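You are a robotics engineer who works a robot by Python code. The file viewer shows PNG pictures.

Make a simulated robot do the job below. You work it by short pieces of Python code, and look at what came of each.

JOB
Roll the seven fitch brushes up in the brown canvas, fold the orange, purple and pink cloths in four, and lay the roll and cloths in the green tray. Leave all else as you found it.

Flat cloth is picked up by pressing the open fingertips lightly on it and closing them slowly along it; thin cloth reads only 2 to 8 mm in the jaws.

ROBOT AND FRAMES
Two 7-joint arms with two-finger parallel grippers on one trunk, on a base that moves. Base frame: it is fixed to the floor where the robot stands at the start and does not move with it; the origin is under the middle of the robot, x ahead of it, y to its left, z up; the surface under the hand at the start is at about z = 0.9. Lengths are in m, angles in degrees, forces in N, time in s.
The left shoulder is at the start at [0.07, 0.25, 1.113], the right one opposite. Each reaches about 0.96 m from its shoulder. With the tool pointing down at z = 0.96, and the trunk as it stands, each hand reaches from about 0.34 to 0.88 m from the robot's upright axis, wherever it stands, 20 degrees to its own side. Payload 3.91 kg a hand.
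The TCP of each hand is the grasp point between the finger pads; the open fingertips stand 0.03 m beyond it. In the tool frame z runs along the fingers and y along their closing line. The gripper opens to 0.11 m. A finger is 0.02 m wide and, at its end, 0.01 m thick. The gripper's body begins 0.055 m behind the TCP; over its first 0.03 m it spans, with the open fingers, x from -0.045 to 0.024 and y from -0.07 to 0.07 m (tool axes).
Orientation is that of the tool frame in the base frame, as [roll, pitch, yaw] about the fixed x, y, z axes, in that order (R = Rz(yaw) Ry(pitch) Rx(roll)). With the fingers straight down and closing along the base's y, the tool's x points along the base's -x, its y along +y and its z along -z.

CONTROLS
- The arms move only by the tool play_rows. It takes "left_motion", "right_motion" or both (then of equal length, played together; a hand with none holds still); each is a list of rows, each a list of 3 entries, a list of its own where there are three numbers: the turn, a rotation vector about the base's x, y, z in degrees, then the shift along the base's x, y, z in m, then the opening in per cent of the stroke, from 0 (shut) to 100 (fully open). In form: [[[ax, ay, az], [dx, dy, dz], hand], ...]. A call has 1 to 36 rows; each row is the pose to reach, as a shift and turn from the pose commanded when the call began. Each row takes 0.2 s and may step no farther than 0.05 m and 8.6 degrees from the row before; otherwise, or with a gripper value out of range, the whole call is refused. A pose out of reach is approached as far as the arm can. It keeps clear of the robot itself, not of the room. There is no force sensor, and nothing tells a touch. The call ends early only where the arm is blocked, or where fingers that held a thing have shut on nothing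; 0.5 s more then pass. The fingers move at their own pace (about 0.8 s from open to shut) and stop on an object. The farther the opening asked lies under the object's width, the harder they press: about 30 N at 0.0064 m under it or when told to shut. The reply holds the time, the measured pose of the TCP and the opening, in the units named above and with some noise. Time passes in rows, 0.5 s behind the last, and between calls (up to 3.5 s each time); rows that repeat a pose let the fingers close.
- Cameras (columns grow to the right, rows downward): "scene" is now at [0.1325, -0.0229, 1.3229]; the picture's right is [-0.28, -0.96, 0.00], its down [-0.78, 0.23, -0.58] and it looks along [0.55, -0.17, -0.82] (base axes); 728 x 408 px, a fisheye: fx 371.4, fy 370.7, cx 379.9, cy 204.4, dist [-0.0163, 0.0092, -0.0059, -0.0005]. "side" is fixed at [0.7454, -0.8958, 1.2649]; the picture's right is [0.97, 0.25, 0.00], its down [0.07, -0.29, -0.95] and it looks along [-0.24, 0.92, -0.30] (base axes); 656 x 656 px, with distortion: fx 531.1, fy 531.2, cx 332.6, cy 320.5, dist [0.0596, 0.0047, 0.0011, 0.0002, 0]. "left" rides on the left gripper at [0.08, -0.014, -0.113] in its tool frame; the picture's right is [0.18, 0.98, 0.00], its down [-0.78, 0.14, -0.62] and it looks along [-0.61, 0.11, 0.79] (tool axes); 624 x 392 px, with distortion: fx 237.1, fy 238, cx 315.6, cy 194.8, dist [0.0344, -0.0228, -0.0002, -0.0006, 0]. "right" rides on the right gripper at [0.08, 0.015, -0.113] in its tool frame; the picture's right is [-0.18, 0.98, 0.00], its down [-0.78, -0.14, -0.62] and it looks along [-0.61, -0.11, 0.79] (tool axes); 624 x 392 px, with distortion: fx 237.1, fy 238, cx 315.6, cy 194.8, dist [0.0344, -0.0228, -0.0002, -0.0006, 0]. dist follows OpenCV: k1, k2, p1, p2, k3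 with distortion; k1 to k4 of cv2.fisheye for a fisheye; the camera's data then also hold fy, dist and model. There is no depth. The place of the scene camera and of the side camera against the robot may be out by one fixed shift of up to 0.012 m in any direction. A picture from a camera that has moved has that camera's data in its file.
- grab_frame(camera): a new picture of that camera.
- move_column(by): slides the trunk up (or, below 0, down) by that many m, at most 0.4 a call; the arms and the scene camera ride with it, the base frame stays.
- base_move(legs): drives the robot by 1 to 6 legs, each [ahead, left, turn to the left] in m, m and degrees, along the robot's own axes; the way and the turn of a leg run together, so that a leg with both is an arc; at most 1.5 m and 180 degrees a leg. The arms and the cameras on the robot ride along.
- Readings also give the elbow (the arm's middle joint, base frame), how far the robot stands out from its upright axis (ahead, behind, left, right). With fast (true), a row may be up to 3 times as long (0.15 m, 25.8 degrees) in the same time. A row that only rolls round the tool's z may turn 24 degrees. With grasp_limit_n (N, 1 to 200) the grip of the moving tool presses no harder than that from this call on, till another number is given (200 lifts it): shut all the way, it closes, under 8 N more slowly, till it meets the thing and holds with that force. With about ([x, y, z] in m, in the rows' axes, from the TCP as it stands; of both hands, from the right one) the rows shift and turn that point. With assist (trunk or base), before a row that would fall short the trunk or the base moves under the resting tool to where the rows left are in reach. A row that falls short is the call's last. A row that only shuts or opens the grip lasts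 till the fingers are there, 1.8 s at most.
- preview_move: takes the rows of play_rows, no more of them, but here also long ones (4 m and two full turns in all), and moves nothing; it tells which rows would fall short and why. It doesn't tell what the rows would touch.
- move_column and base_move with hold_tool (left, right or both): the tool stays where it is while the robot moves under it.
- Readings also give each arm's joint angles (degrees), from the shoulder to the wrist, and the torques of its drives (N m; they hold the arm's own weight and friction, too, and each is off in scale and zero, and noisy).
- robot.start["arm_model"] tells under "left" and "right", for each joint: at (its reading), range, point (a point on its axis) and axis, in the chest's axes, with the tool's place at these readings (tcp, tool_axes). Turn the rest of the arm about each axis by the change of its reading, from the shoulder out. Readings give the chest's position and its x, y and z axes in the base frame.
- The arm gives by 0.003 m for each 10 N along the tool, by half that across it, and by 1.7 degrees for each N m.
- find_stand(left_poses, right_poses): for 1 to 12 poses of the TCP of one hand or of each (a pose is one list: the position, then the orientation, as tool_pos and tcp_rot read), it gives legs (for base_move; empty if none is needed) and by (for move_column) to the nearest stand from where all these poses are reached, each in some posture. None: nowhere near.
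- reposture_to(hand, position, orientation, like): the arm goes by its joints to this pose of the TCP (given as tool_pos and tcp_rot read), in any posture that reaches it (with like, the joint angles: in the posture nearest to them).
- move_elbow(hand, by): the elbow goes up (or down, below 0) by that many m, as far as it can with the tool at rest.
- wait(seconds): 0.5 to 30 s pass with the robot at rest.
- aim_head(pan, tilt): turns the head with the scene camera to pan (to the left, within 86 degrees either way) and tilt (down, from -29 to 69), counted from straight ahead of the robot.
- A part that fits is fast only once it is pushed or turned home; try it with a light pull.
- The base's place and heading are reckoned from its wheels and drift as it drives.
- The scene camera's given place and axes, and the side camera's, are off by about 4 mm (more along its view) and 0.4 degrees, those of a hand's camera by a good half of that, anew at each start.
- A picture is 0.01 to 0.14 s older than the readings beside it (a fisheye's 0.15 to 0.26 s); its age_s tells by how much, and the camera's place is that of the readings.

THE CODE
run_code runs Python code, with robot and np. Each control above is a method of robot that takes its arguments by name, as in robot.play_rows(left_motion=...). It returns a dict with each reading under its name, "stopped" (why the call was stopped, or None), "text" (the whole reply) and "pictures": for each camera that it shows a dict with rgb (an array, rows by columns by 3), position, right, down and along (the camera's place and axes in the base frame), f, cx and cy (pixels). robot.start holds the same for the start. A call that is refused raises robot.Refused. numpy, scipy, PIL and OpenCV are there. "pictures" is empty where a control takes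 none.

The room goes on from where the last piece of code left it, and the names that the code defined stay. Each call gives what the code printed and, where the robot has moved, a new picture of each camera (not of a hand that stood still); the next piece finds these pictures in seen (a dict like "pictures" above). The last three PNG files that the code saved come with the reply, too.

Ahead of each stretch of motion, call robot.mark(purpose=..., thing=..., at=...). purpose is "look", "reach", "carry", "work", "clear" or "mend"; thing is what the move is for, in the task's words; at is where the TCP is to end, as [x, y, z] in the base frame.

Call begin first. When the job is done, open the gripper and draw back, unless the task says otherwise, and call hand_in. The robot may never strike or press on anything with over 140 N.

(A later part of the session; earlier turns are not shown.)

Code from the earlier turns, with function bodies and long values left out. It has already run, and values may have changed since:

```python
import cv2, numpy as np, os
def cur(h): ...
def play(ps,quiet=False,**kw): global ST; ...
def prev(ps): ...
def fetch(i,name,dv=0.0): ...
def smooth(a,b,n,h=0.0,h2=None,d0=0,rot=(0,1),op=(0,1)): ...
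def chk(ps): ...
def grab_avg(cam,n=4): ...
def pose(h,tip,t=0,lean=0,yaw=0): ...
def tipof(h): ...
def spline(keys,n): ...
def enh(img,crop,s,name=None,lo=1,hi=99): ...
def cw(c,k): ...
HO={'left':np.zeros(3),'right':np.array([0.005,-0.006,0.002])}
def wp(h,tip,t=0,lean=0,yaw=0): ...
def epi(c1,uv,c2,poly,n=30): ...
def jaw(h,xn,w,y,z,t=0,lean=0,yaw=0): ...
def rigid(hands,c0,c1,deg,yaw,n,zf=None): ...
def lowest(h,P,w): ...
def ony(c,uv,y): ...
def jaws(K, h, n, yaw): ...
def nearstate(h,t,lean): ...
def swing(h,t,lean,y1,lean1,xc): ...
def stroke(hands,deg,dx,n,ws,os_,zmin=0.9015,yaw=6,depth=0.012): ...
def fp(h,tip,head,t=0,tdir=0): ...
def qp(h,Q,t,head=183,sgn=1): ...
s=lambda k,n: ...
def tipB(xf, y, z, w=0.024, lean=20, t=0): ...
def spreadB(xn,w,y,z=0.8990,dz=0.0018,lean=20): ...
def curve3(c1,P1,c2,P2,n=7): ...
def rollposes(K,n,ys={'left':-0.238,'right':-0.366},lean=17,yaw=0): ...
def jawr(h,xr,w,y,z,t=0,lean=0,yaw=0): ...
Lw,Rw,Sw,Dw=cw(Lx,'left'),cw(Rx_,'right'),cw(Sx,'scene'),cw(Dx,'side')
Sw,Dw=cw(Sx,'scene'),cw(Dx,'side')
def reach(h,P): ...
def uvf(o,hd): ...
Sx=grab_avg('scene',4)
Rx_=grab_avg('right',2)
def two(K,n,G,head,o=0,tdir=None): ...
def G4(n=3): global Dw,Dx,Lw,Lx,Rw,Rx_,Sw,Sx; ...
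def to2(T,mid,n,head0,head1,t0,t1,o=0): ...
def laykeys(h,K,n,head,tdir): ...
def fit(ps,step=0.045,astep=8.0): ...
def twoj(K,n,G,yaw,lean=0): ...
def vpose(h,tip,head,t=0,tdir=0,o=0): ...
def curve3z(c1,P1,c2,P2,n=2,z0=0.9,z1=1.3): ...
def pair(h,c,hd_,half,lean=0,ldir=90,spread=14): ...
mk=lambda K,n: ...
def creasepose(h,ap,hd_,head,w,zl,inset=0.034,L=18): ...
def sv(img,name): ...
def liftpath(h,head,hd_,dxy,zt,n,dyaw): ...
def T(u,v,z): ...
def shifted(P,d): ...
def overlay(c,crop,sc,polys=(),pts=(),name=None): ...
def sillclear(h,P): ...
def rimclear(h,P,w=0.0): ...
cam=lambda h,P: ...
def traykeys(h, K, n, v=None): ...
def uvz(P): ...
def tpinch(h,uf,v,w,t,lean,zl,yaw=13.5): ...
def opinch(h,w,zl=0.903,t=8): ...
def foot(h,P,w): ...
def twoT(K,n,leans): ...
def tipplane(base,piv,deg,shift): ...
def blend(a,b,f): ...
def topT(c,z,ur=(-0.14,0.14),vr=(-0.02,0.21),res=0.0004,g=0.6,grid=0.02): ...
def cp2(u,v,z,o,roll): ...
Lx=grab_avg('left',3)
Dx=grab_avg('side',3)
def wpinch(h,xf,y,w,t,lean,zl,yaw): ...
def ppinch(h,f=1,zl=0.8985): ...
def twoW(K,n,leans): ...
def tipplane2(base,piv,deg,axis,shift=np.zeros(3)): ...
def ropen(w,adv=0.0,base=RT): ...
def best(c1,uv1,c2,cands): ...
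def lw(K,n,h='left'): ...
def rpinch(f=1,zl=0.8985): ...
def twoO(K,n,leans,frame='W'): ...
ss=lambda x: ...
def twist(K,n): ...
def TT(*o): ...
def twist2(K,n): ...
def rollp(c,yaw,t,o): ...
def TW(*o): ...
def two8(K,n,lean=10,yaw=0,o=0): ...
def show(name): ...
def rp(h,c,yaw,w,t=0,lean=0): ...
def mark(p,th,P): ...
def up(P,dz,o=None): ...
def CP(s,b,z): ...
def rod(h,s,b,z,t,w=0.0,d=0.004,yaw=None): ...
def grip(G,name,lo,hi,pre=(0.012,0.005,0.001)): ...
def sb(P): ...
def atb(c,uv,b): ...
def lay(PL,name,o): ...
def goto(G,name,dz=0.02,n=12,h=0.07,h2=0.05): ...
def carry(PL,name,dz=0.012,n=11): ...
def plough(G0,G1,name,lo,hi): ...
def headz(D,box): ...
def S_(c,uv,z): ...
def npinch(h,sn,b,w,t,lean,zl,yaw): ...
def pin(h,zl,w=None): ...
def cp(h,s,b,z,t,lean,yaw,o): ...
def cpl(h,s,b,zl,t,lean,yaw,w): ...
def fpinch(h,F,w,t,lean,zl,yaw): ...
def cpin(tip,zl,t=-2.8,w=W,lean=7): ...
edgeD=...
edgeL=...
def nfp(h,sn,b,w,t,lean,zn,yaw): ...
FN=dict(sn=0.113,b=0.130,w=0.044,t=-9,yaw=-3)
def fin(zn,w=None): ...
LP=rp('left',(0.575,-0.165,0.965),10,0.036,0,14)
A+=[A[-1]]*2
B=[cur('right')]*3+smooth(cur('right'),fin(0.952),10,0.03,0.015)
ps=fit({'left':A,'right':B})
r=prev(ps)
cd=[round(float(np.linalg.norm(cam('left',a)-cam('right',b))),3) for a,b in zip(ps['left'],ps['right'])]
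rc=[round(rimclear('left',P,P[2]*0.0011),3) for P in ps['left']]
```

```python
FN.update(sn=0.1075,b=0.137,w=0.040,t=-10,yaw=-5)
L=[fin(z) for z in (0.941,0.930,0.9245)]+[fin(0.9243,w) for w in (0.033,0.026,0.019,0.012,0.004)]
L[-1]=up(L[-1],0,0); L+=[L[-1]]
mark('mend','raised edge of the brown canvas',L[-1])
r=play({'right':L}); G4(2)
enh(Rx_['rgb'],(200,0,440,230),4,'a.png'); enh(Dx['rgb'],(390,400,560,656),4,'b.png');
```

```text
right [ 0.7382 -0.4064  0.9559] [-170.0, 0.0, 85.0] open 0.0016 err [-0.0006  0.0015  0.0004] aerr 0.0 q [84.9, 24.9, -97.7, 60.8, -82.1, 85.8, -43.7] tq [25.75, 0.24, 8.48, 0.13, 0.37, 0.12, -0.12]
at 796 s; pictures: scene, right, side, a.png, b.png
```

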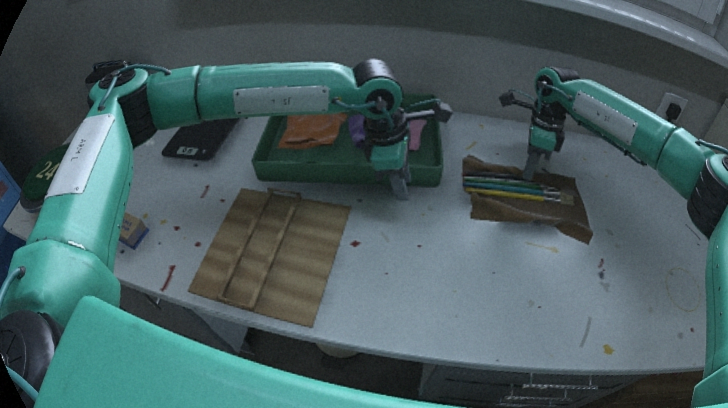

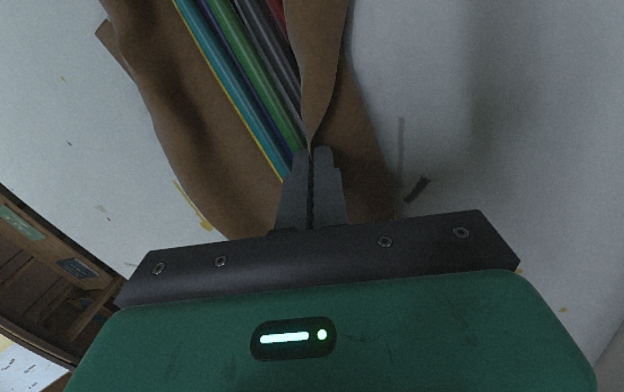

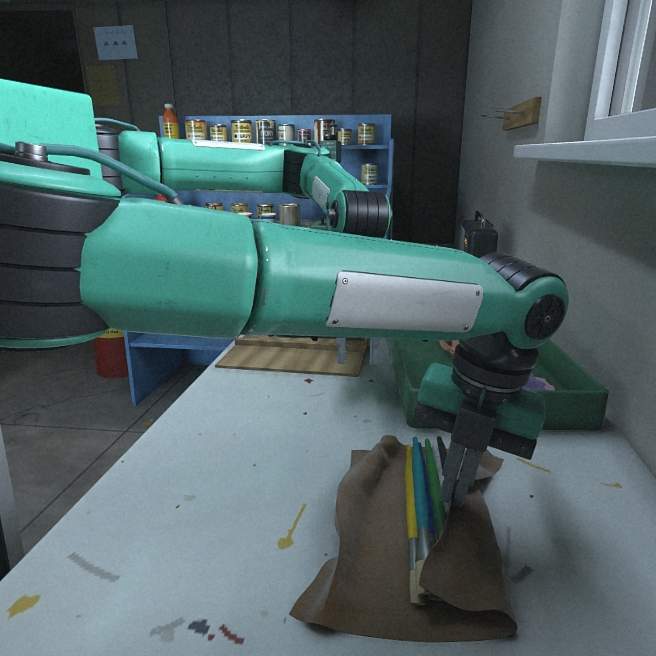

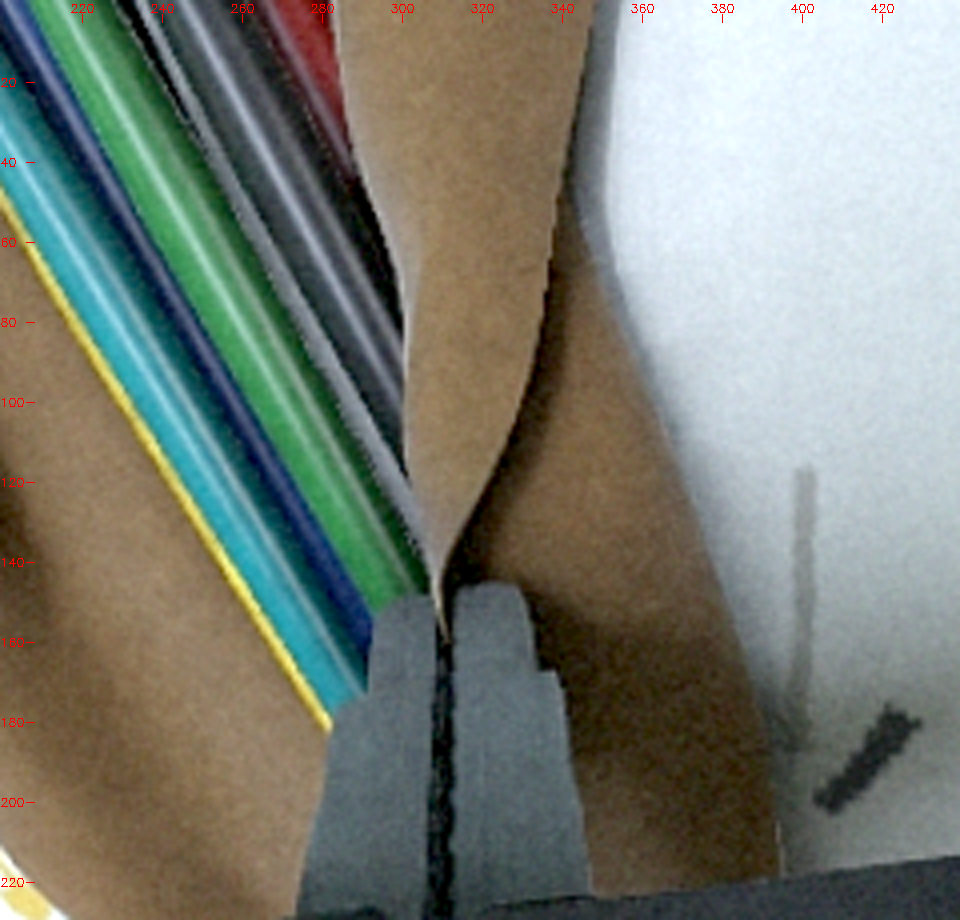

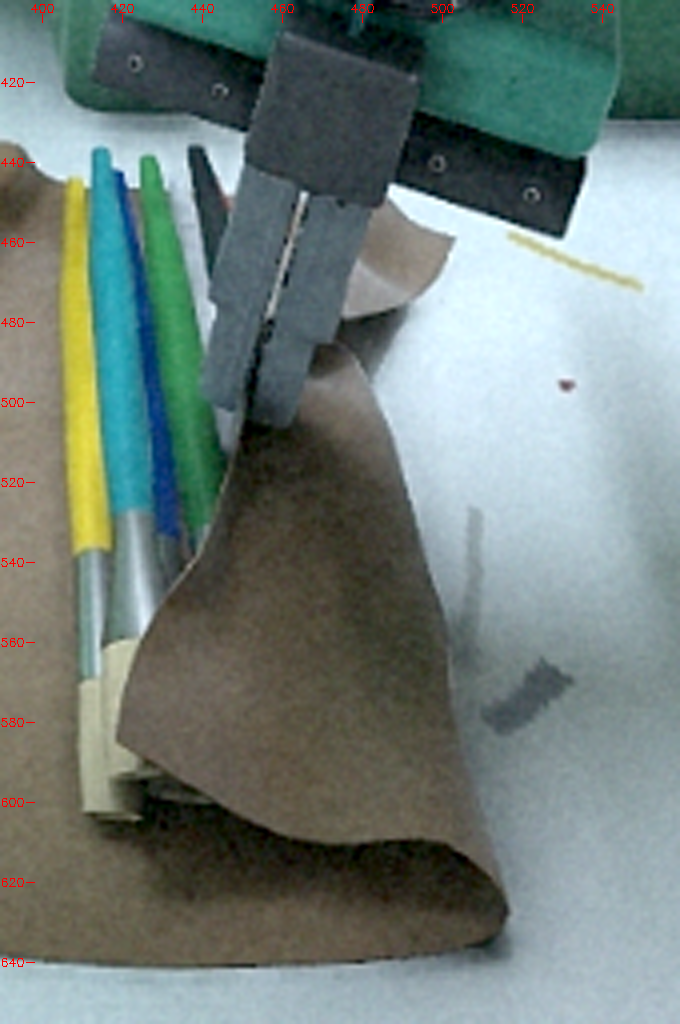

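```python
t0=sb(tipof('right')-HO['right']); print(t0)
K=[(t0[0],t0[1],t0[2],-10,-5),(t0[0]+0.008,t0[1],0.936,0,0),(t0[0]+0.026,t0[1]+0.001,0.939,12,6),(0.149,t0[1]+0.002,0.932,24,11)]
L=[cp('right',k[0],k[1],k[2],k[3],0,k[4],0) for k in spline(K,7)]
chk({'right':L}); r=prev({'right':L}); assert 'every row' in r['text']
mark('work','roll the brushes up in the brown canvas',L[-1])
r=play({'right':L}); G4(2)
enh(Rx_['rgb'],(200,0,500,230),3.6,'a.png'); enh(Dx['rgb'],(370,400,560,656),4,'b.png'); enh(Sx['rgb'],(440,130,620,260),6,'c.png');
```

```text
[0.1056 0.1363 0.924 ]
right 7 max step 0.011 max turn 5.9
every row is in reach
right [ 0.6782 -0.4178  0.9612] [156.0, 0.0, 100.9] open 0.0016 err [-0.0009  0.0009 -0.0002] aerr 0.1 q [88.0, 42.5, -104.3, 101.4, -116.9, 62.4, -26.9] tq [20.84, 0.96, 10.66, 0.89, -0.26, -0.41, -0.02]
at 798 s; pictures: scene, right, side, a.png, b.png, c.png
```

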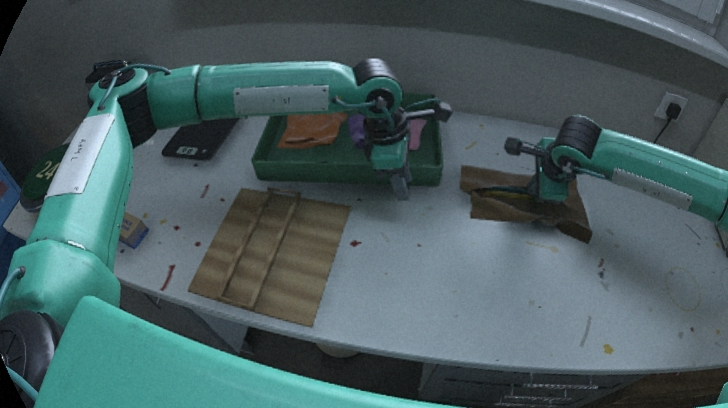

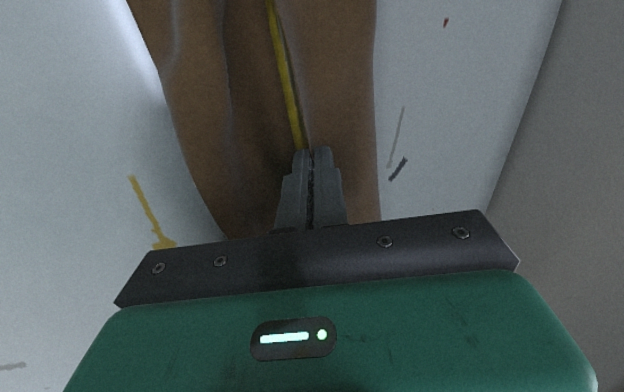

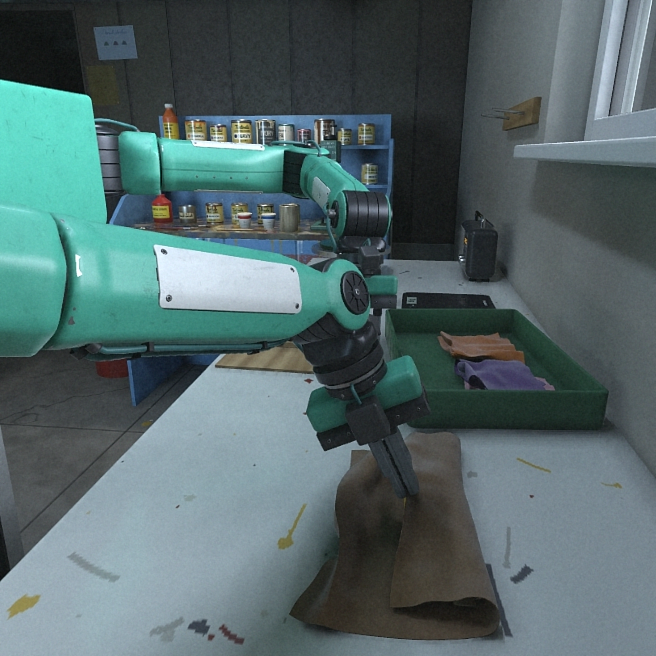

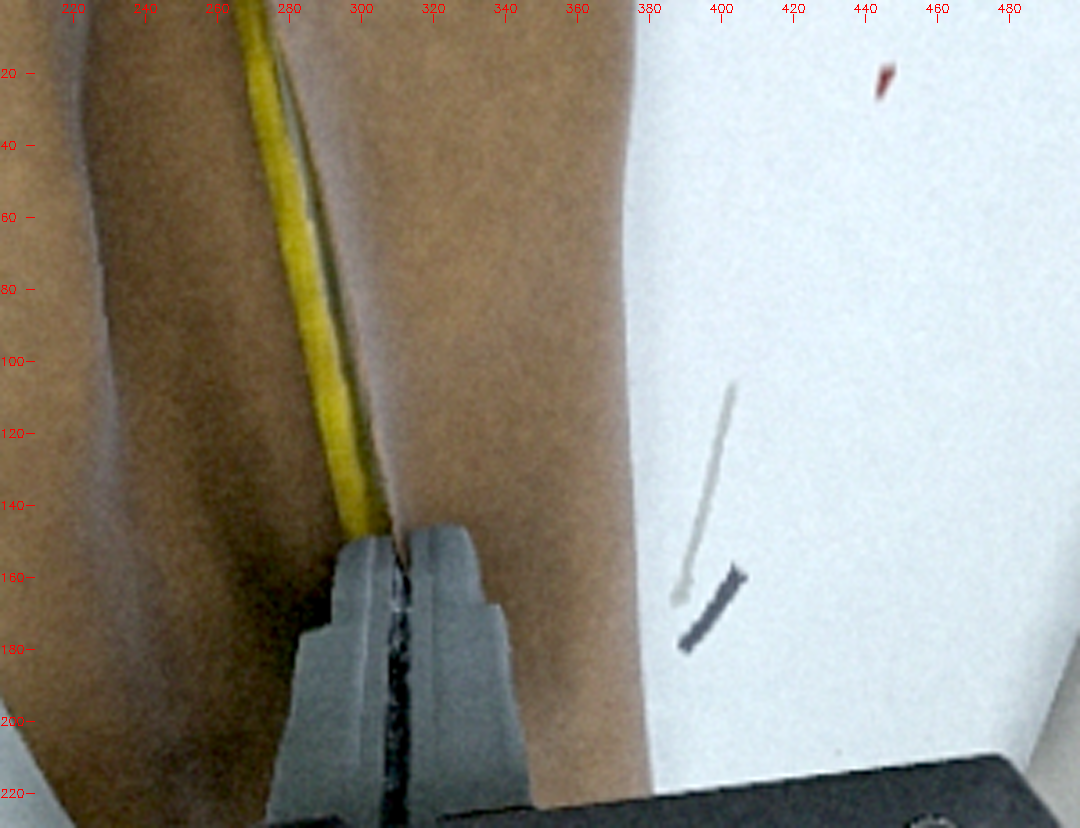

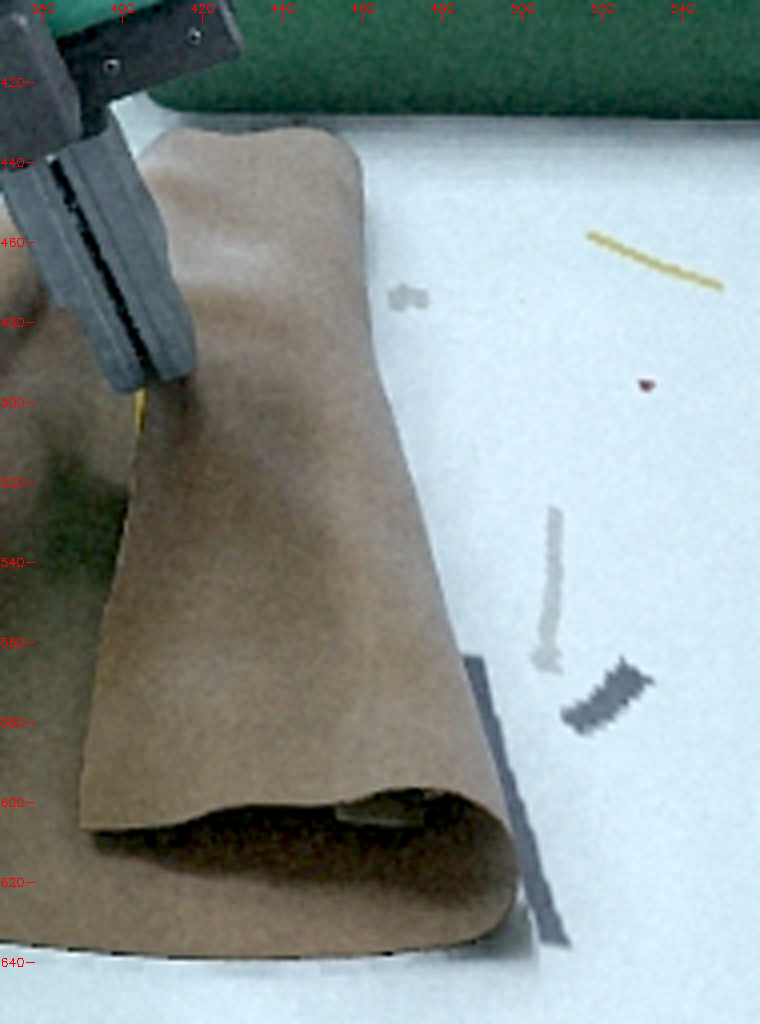

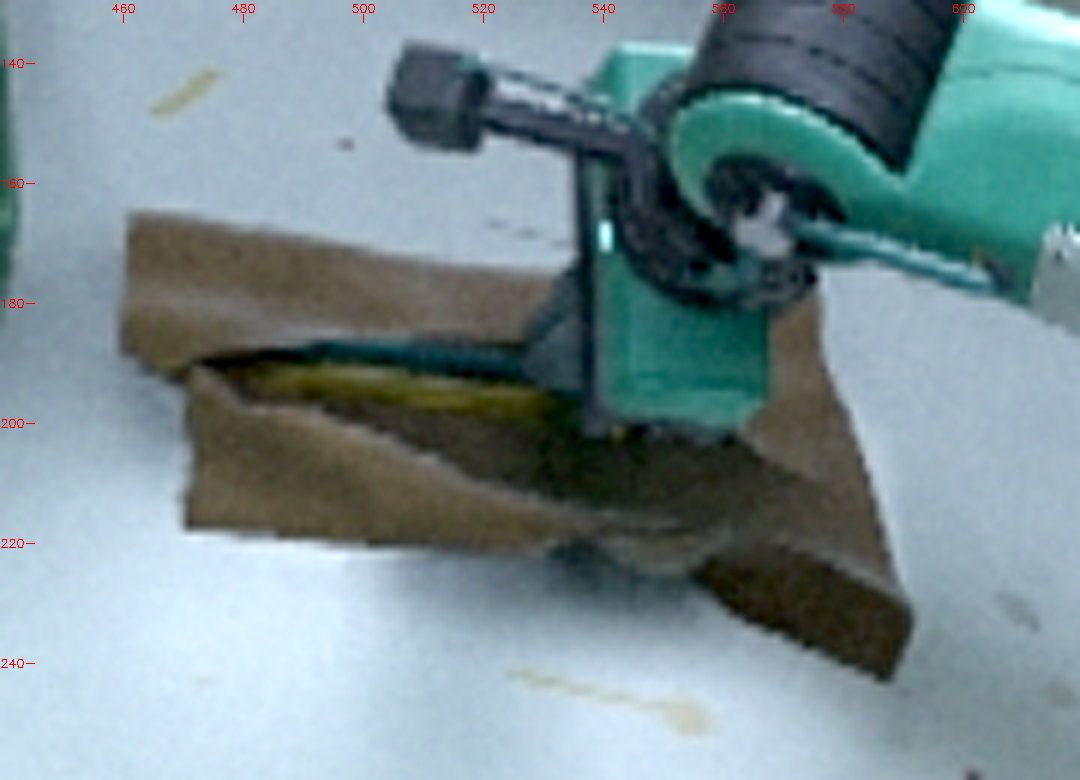

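```python
t0=sb(tipof('right')-HO['right'])
P1=cp('right',0.152,t0[1],0.9285,27,0,11,0); P2=cp('right',0.154,t0[1],0.924,30,0,11,0)
mark('work','roll the brushes up in the brown canvas',P2)
r=play({'right':[P1,P2,up(P2,0,11),cp('right',0.166,t0[1],0.928,28,0,11,14),cp('right',0.182,t0[1]-0.004,0.938,22,2,11,20)]},quiet=True)
NP={'left':dict(sf=0.178,b=0.232,w=0.044,t=1,lean=16,yaw=5),'right':dict(sf=0.213,b=0.052,w=0.045,t=1,lean=10,yaw=8)}
def ep(h,zl,w=None):
    d=NP[h]; return fpinch(h,CP(d['sf'],d['b'],0.9),d['w'] if w is None else w,d['t'],d['lean'],zl,d['yaw'])
B=smooth(cur('right'),ep('right',0.94),7,0.005,0.0); B+=[B[-1]]*3
A=[cur('left')]*2+smooth(cur('left'),ep('left',0.945),8,0.0,0.012)
ps=fit({'left':A,'right':B}); chk(ps); r=prev(ps)
cd=[round(float(np.linalg.norm(cam('left',a)-cam('right',b))),3) for a,b in zip(ps['left'],ps['right'])]; print(cd)
rc=[round(rimclear('left',P,P[2]*0.0011),3) for P in ps['left']+[ep('left',0.897)]]; print(rc)
if 'every row' in r['text'] and min(cd)>0.065 and min(rc)>0.015:
    mark('reach','near edge of the brown canvas',ep('right',0.897))
    play(ps); G4(3)
    F=sum([foot(h,ep(h,0.899),NP[h]['w']) for h in NP],[])
    a=overlay(Lw,(190,0,430,230),3.5,F); b=overlay(Rw,(200,0,440,230),3.5,F); sv(np.hstack([a,b]),'a.png'); overlay(Dw,(270,400,540,656),3.7,F,name='b.png'); enh(Sx['rgb'],(440,130,620,260),6,'c.png')
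```

```text
left 10 max step 0.027 max turn 0.7
right 10 max step 0.018 max turn 3.2
every row is in reach
[0.166, 0.179, 0.183, 0.181, 0.174, 0.163, 0.147, 0.123, 0.104, 0.094]
[0.037, 0.037, 0.036, 0.036, 0.035, 0.037, 0.051, 0.07, 0.085, 0.082, 0.056]
left [ 0.6112 -0.3183  0.9767] [-178.8, -16.0, -85.3] open 0.0449 err [-0.0002  0.0024 -0.0004] aerr 0.2 q [84.9, 10.5, -95.3, 82.8, -90.2, 67.6, -19.6] tq [26.83, -0.26, 8.71, 1.45, 0.08, -0.25, -0.11]
right [ 0.6277 -0.5233  0.9742] [179.0, -9.9, 98.3] open 0.0447 err [-0.001   0.001   0.0004] aerr 0.2 q [90.0, 55.4, -101.9, 99.0, -85.0, 70.9, -50.2] tq [19.0, -0.08, 10.12, 0.33, 0.22, -0.27, -0.05]
at 803 s; pictures: scene, right, left, side, a.png, b.png, c.png
```

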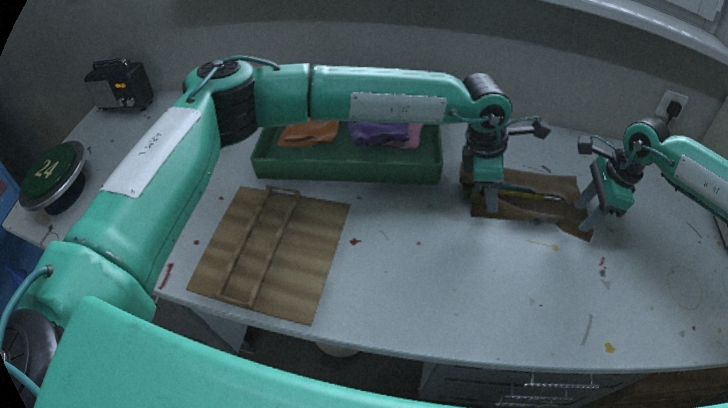

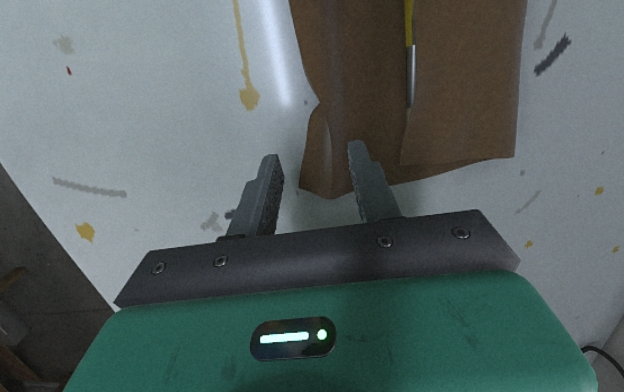

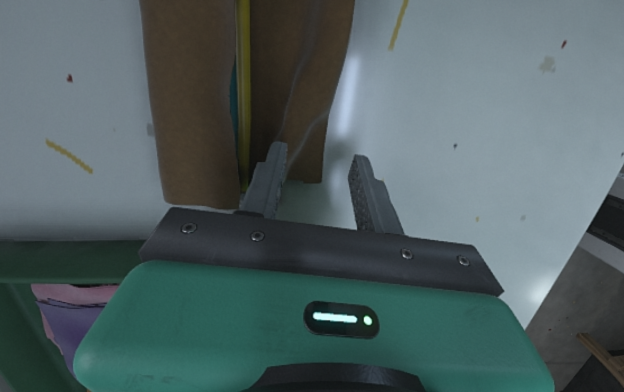

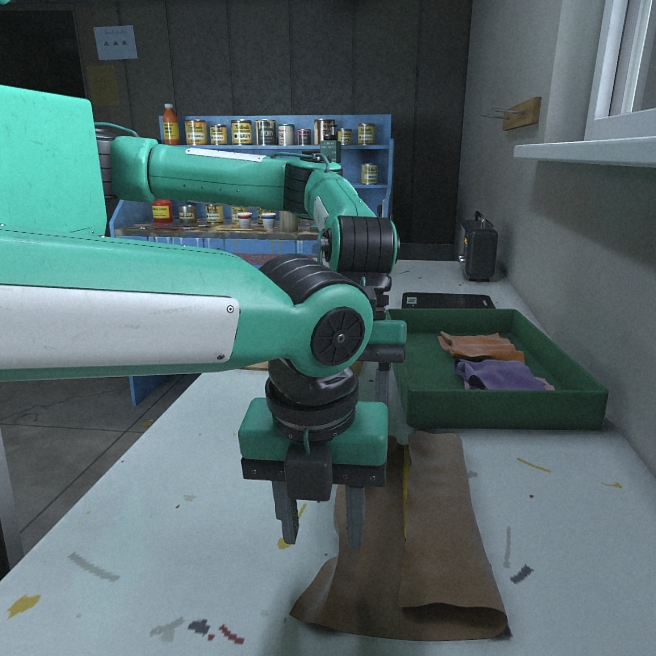

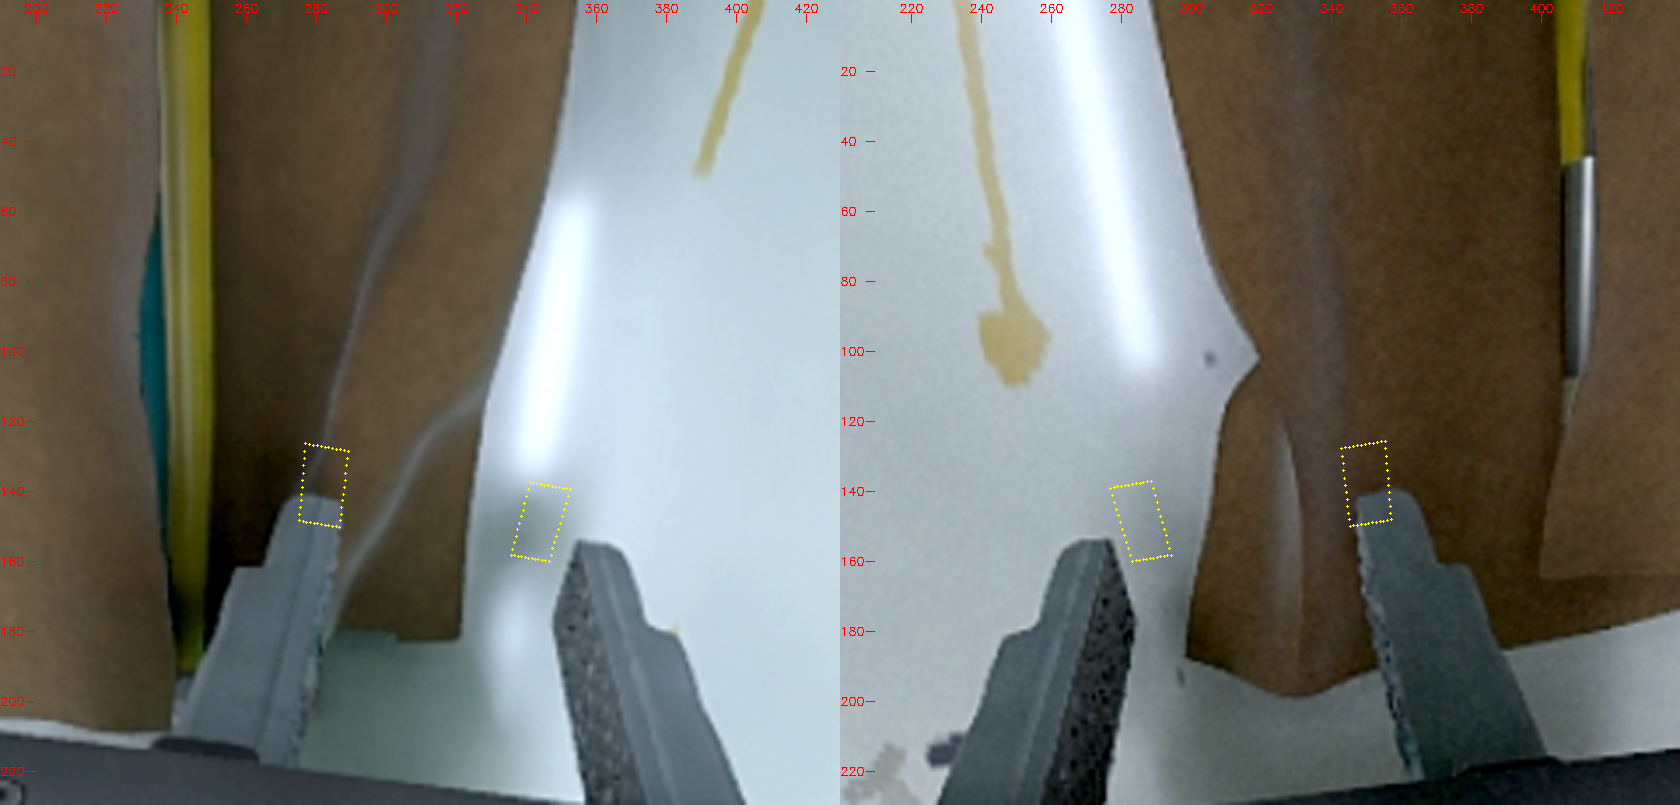

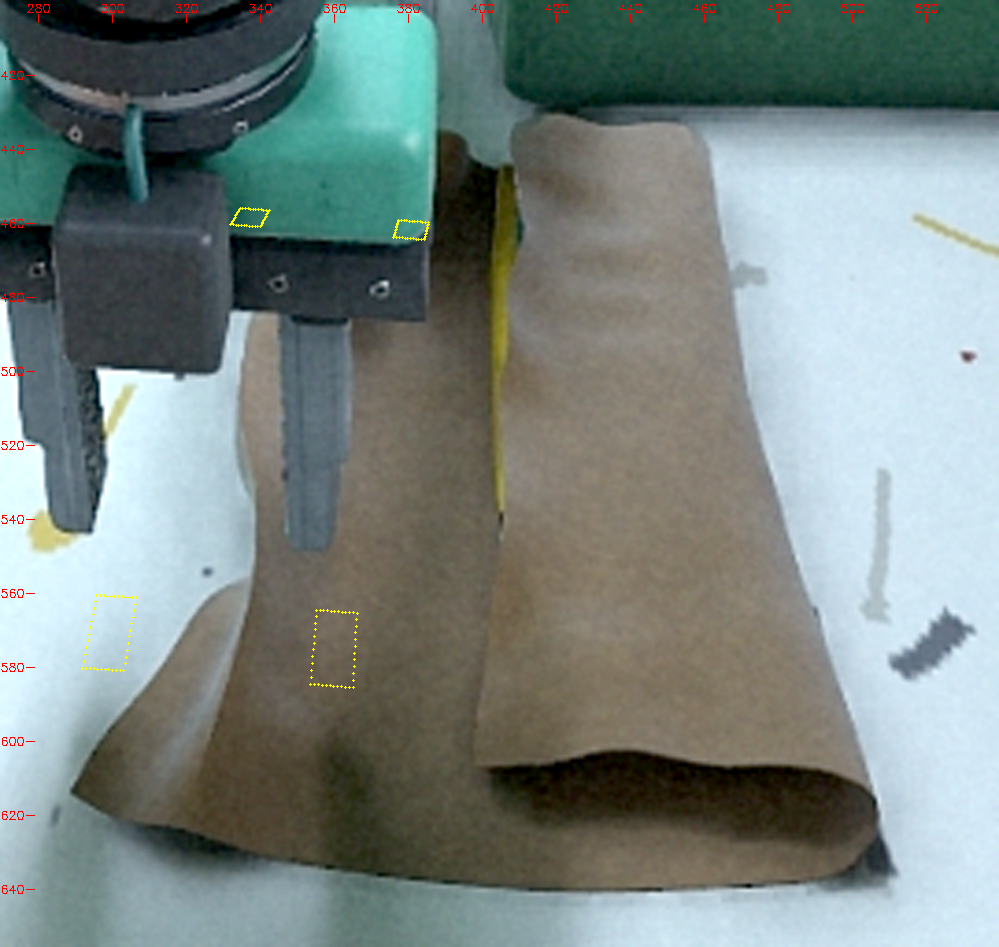

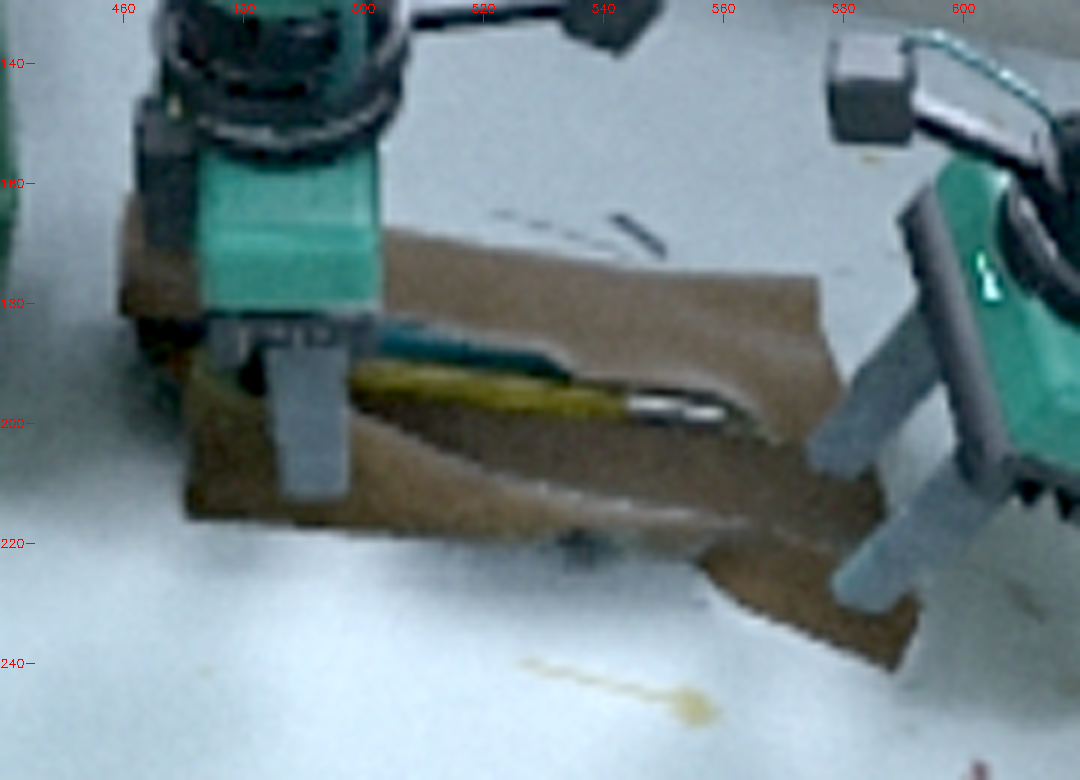

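```python
for uv in [(322,182),(323,160),(325,140),(329,112),(310,127),(297,150),(287,170)]: print('L',uv,S_(Lw,uv,0.899))
for uv in [(298.5,187),(303,160),(307,130),(319,102)]: print('R',uv,S_(Rw,uv,0.899))
print('yellow',S_(Lw,(243,150),0.904),S_(Rw,(410,60),0.904),'far boundary',S_(Lw,(160,170),0.91),S_(Rw,(518,130),0.91))
se=S_(Lw,(323,160),0.899)[0]
NP['left'].update(sf=se-0.007,b=0.243,t=-2,lean=12,yaw=8)
A=[ep('left',z) for z in (0.932,0.918,0.906,0.899,0.8965)]
s0=NP['left']['sf']
for f in (0.15,0.42,0.7,0.92,1.0):
    NP['left']['sf']=s0+0.040*f; NP['left']['b']=0.243+0.006*f; A.append(ep('left',0.8965))
NP['right'].update(sf=0.219,b=0.052,w=0.043,t=1.2,lean=8,yaw=4)
B=smooth(cur('right'),ep('right',0.915),6); B+=[B[-1]]*4
ps={'left':A,'right':B}; chk(ps); r=prev(ps)
cd=[round(float(np.linalg.norm(cam('left',a)-cam('right',b))),3) for a,b in zip(ps['left'],ps['right'])]; print(cd)
if 'every row' in r['text'] and min(cd)>0.065:
    mark('work','near edge of the brown canvas (draw the pleat out)',A[-1])
    play(ps); G4(2)
    a=enh(Lx['rgb'],(150,0,390,230),3.5); b=overlay(Rw,(200,0,440,230),3.5,foot('right',ep('right',0.899),0.043)); sv(np.hstack([a,b]),'a.png'); enh(Sx['rgb'],(440,130,620,260),6,'c.png')
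```

```text
L (322, 182) [0.2079 0.2712 0.899 ]
L (323, 160) [0.2085 0.2504 0.899 ]
L (325, 140) [0.2099 0.2328 0.899 ]
L (329, 112) [0.2128 0.21   0.899 ]
L (310, 127) [0.197 0.222 0.899]
L (297, 150) [0.1854 0.2415 0.899 ]
L (287, 170) [0.1759 0.2596 0.899 ]
R (298.5, 187) [0.2641 0.0195 0.899 ]
R (303, 160) [0.2519 0.0435 0.899 ]
R (307, 130) [0.2406 0.0673 0.899 ]
R (319, 102) [0.2251 0.0851 0.899 ]
yellow [0.1399 0.2405 0.904 ] [0.156  0.0937 0.904 ] far boundary [0.0713 0.2563 0.91  ] [0.0841 0.0234 0.91  ]
left 10 max step 0.027 max turn 5.8
right 10 max step 0.005 max turn 0.8
every row is in reach
[0.088, 0.087, 0.087, 0.086, 0.085, 0.084, 0.086, 0.089, 0.093, 0.094]
left [ 0.5482 -0.3214  0.9316] [178.5, -11.9, -81.8] open 0.0451 err [0.001  0.0017 0.0026] aerr 0.6 q [83.7, 10.6, -100.5, 90.9, -93.7, 66.7, -7.3] tq [22.3, -0.96, 6.22, 2.15, 0.5, 0.13, 0.02]
right [ 0.6224 -0.5215  0.949 ] [178.9, -8.0, 94.1] open 0.0447 err [-0.0008  0.0017  0.0002] aerr 0.1 q [89.4, 54.7, -104.5, 99.9, -88.3, 68.5, -43.7] tq [19.59, 0.63, 10.11, 0.94, 0.19, -0.18, 0.01]
at 805 s; pictures: scene, right, left, side, a.png, c.png
```

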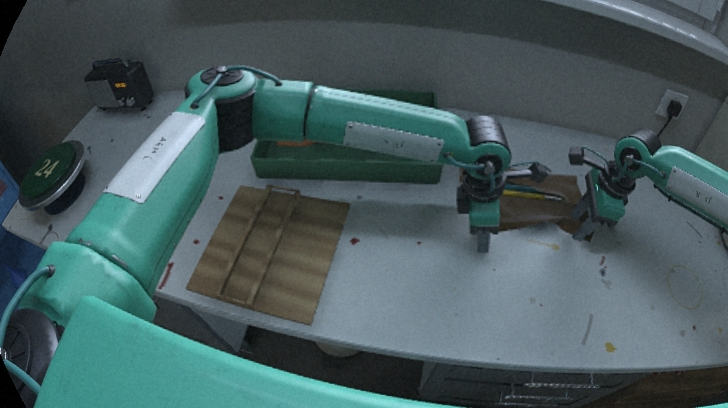

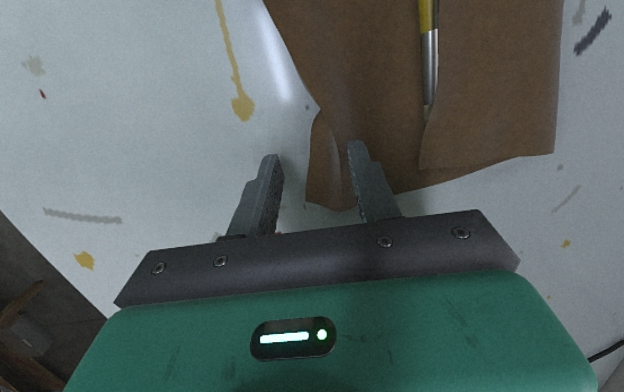

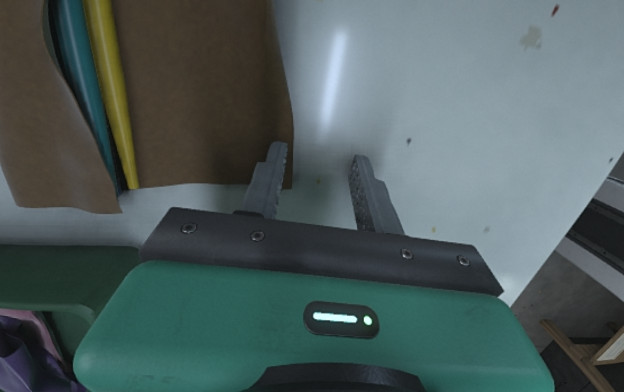

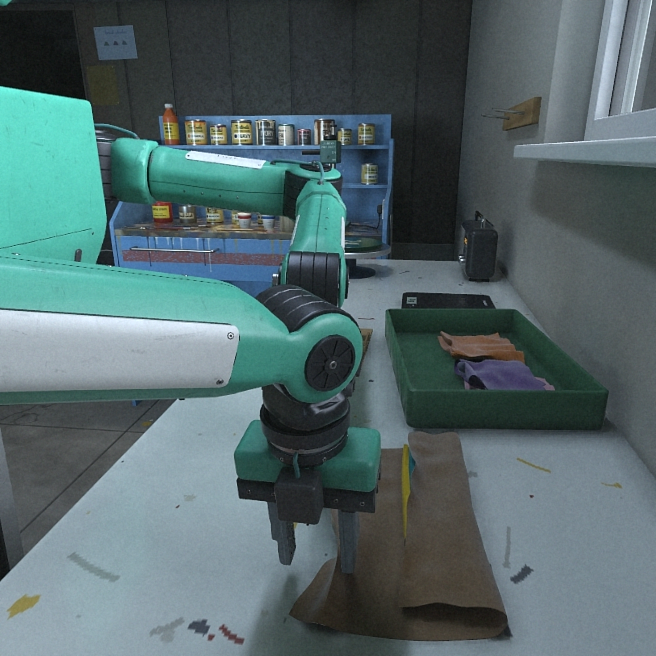

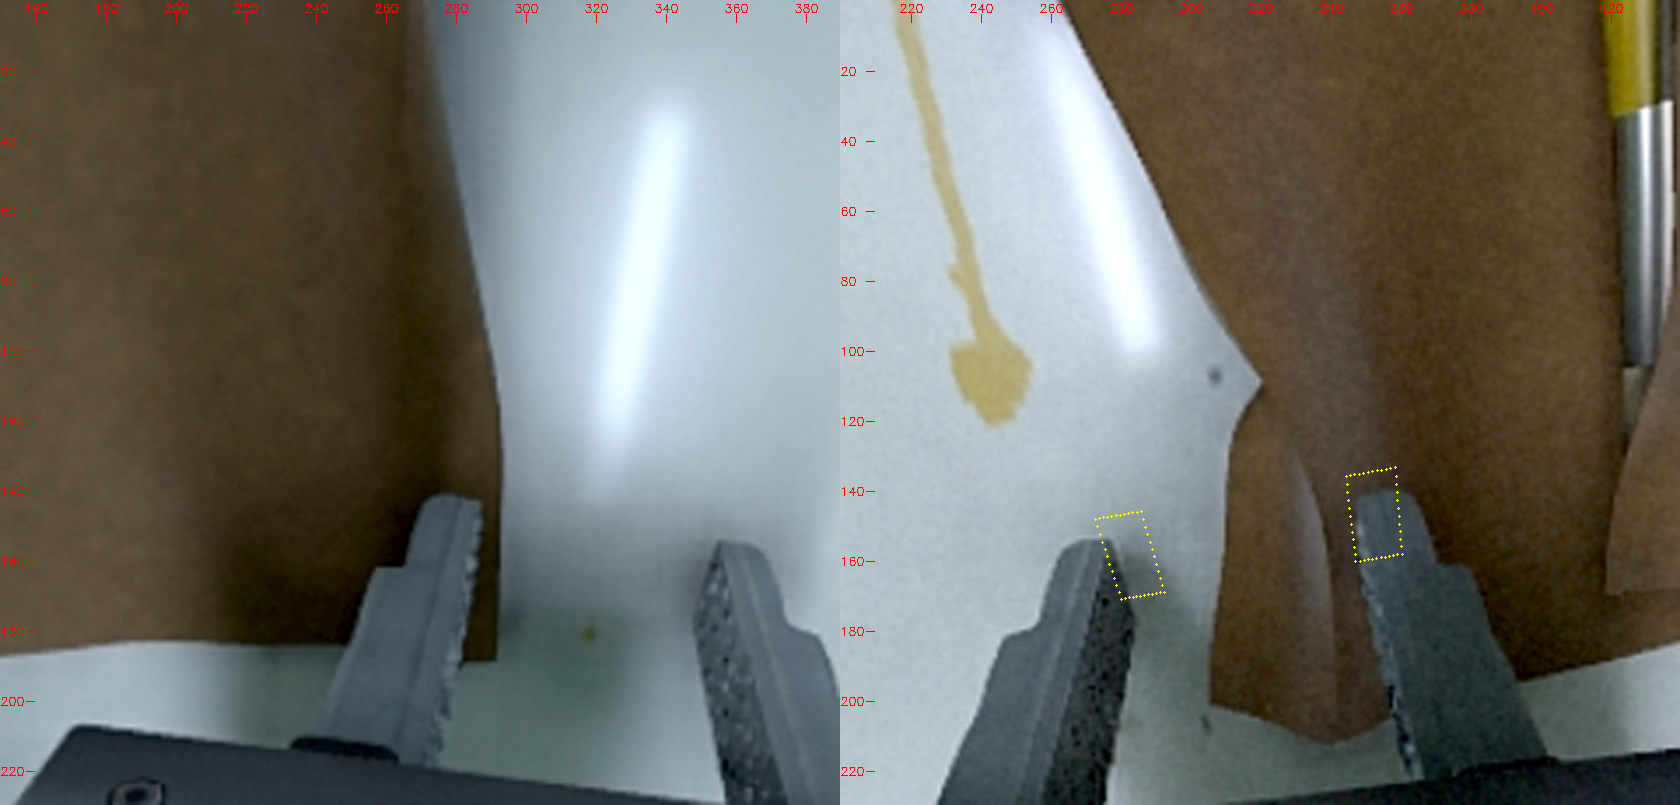

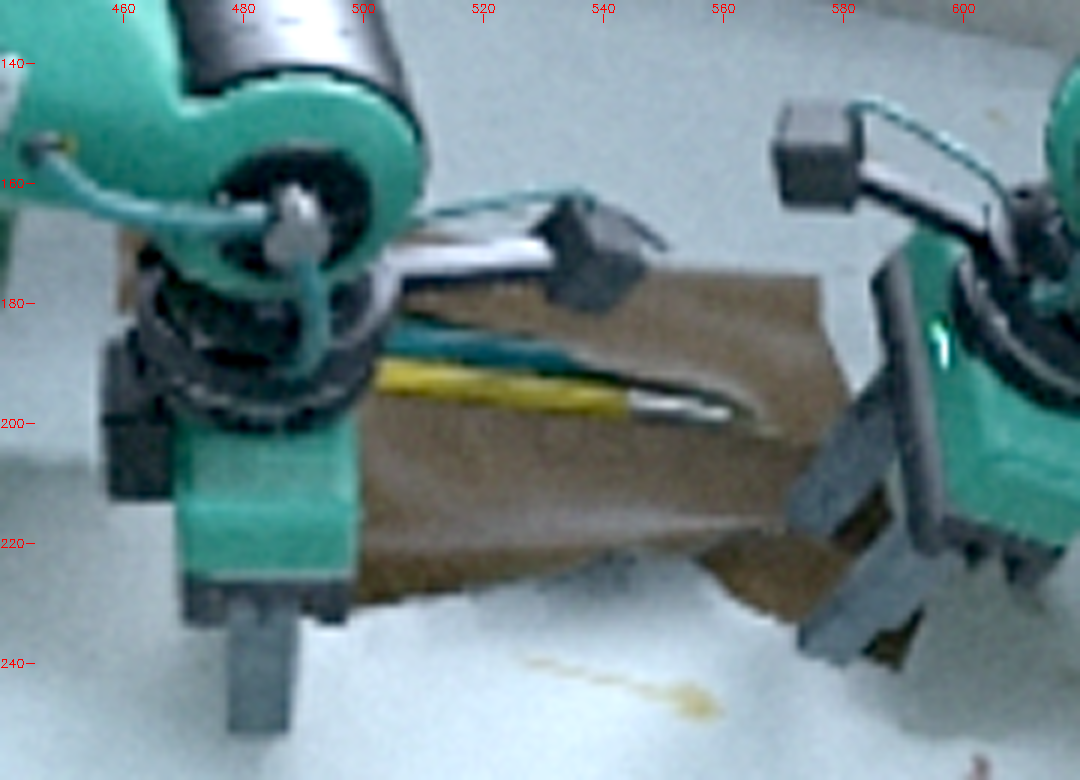

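```python
se=S_(Lw,(293,150),0.899); print(se,'yellow',S_(Lw,(127,150),0.904))
a=cur('left')
NP['left'].update(sf=se[0]-0.034,b=0.238,w=0.043,t=1.2,lean=12,yaw=9)
e=ep('left',0.8963)
A=[up(blend(a,e,0.05),0.005),up(blend(a,e,0.5),0.008),up(blend(a,e,0.95),0.006),up(e,0.002),e]
NP['right'].update(sf=0.217,b=0.054,w=0.041,t=1.2,lean=8,yaw=0)
eR=ep('right',0.8963); b=cur('right')
B=[blend(b,eR,f) for f in (0.2,0.5,0.75,0.92,1.0)]
mark('reach','near edge of the brown canvas',eR)
r=play({'left':A,'right':B}); G4(2)
sv(np.hstack([enh(Lx['rgb'],(200,30,420,230),3.7),enh(Rx_['rgb'],(210,30,430,230),3.7)]),'a.png')
```

```text
[0.247  0.2484 0.899 ] yellow [0.1439 0.2516 0.904 ]
left [ 0.5761 -0.3253  0.93  ] [-178.6, -12.0, -81.0] open 0.0449 err [-0.0003  0.0019  0.0016] aerr 0.3 q [83.8, 9.0, -100.6, 86.9, -95.5, 65.9, -8.0] tq [24.68, -0.36, 7.51, 1.63, 0.05, 0.05, -0.12]
right [ 0.6245 -0.5175  0.9309] [179.0, -7.8, 90.1] open 0.0417 err [-0.0008  0.0017  0.0009] aerr 0.3 q [87.7, 53.6, -105.0, 99.0, -90.0, 66.8, -39.3] tq [18.9, 1.58, 9.81, 0.0, 0.22, -0.29, 0.0]
at 807 s; pictures: scene, right, left, side, a.png
```

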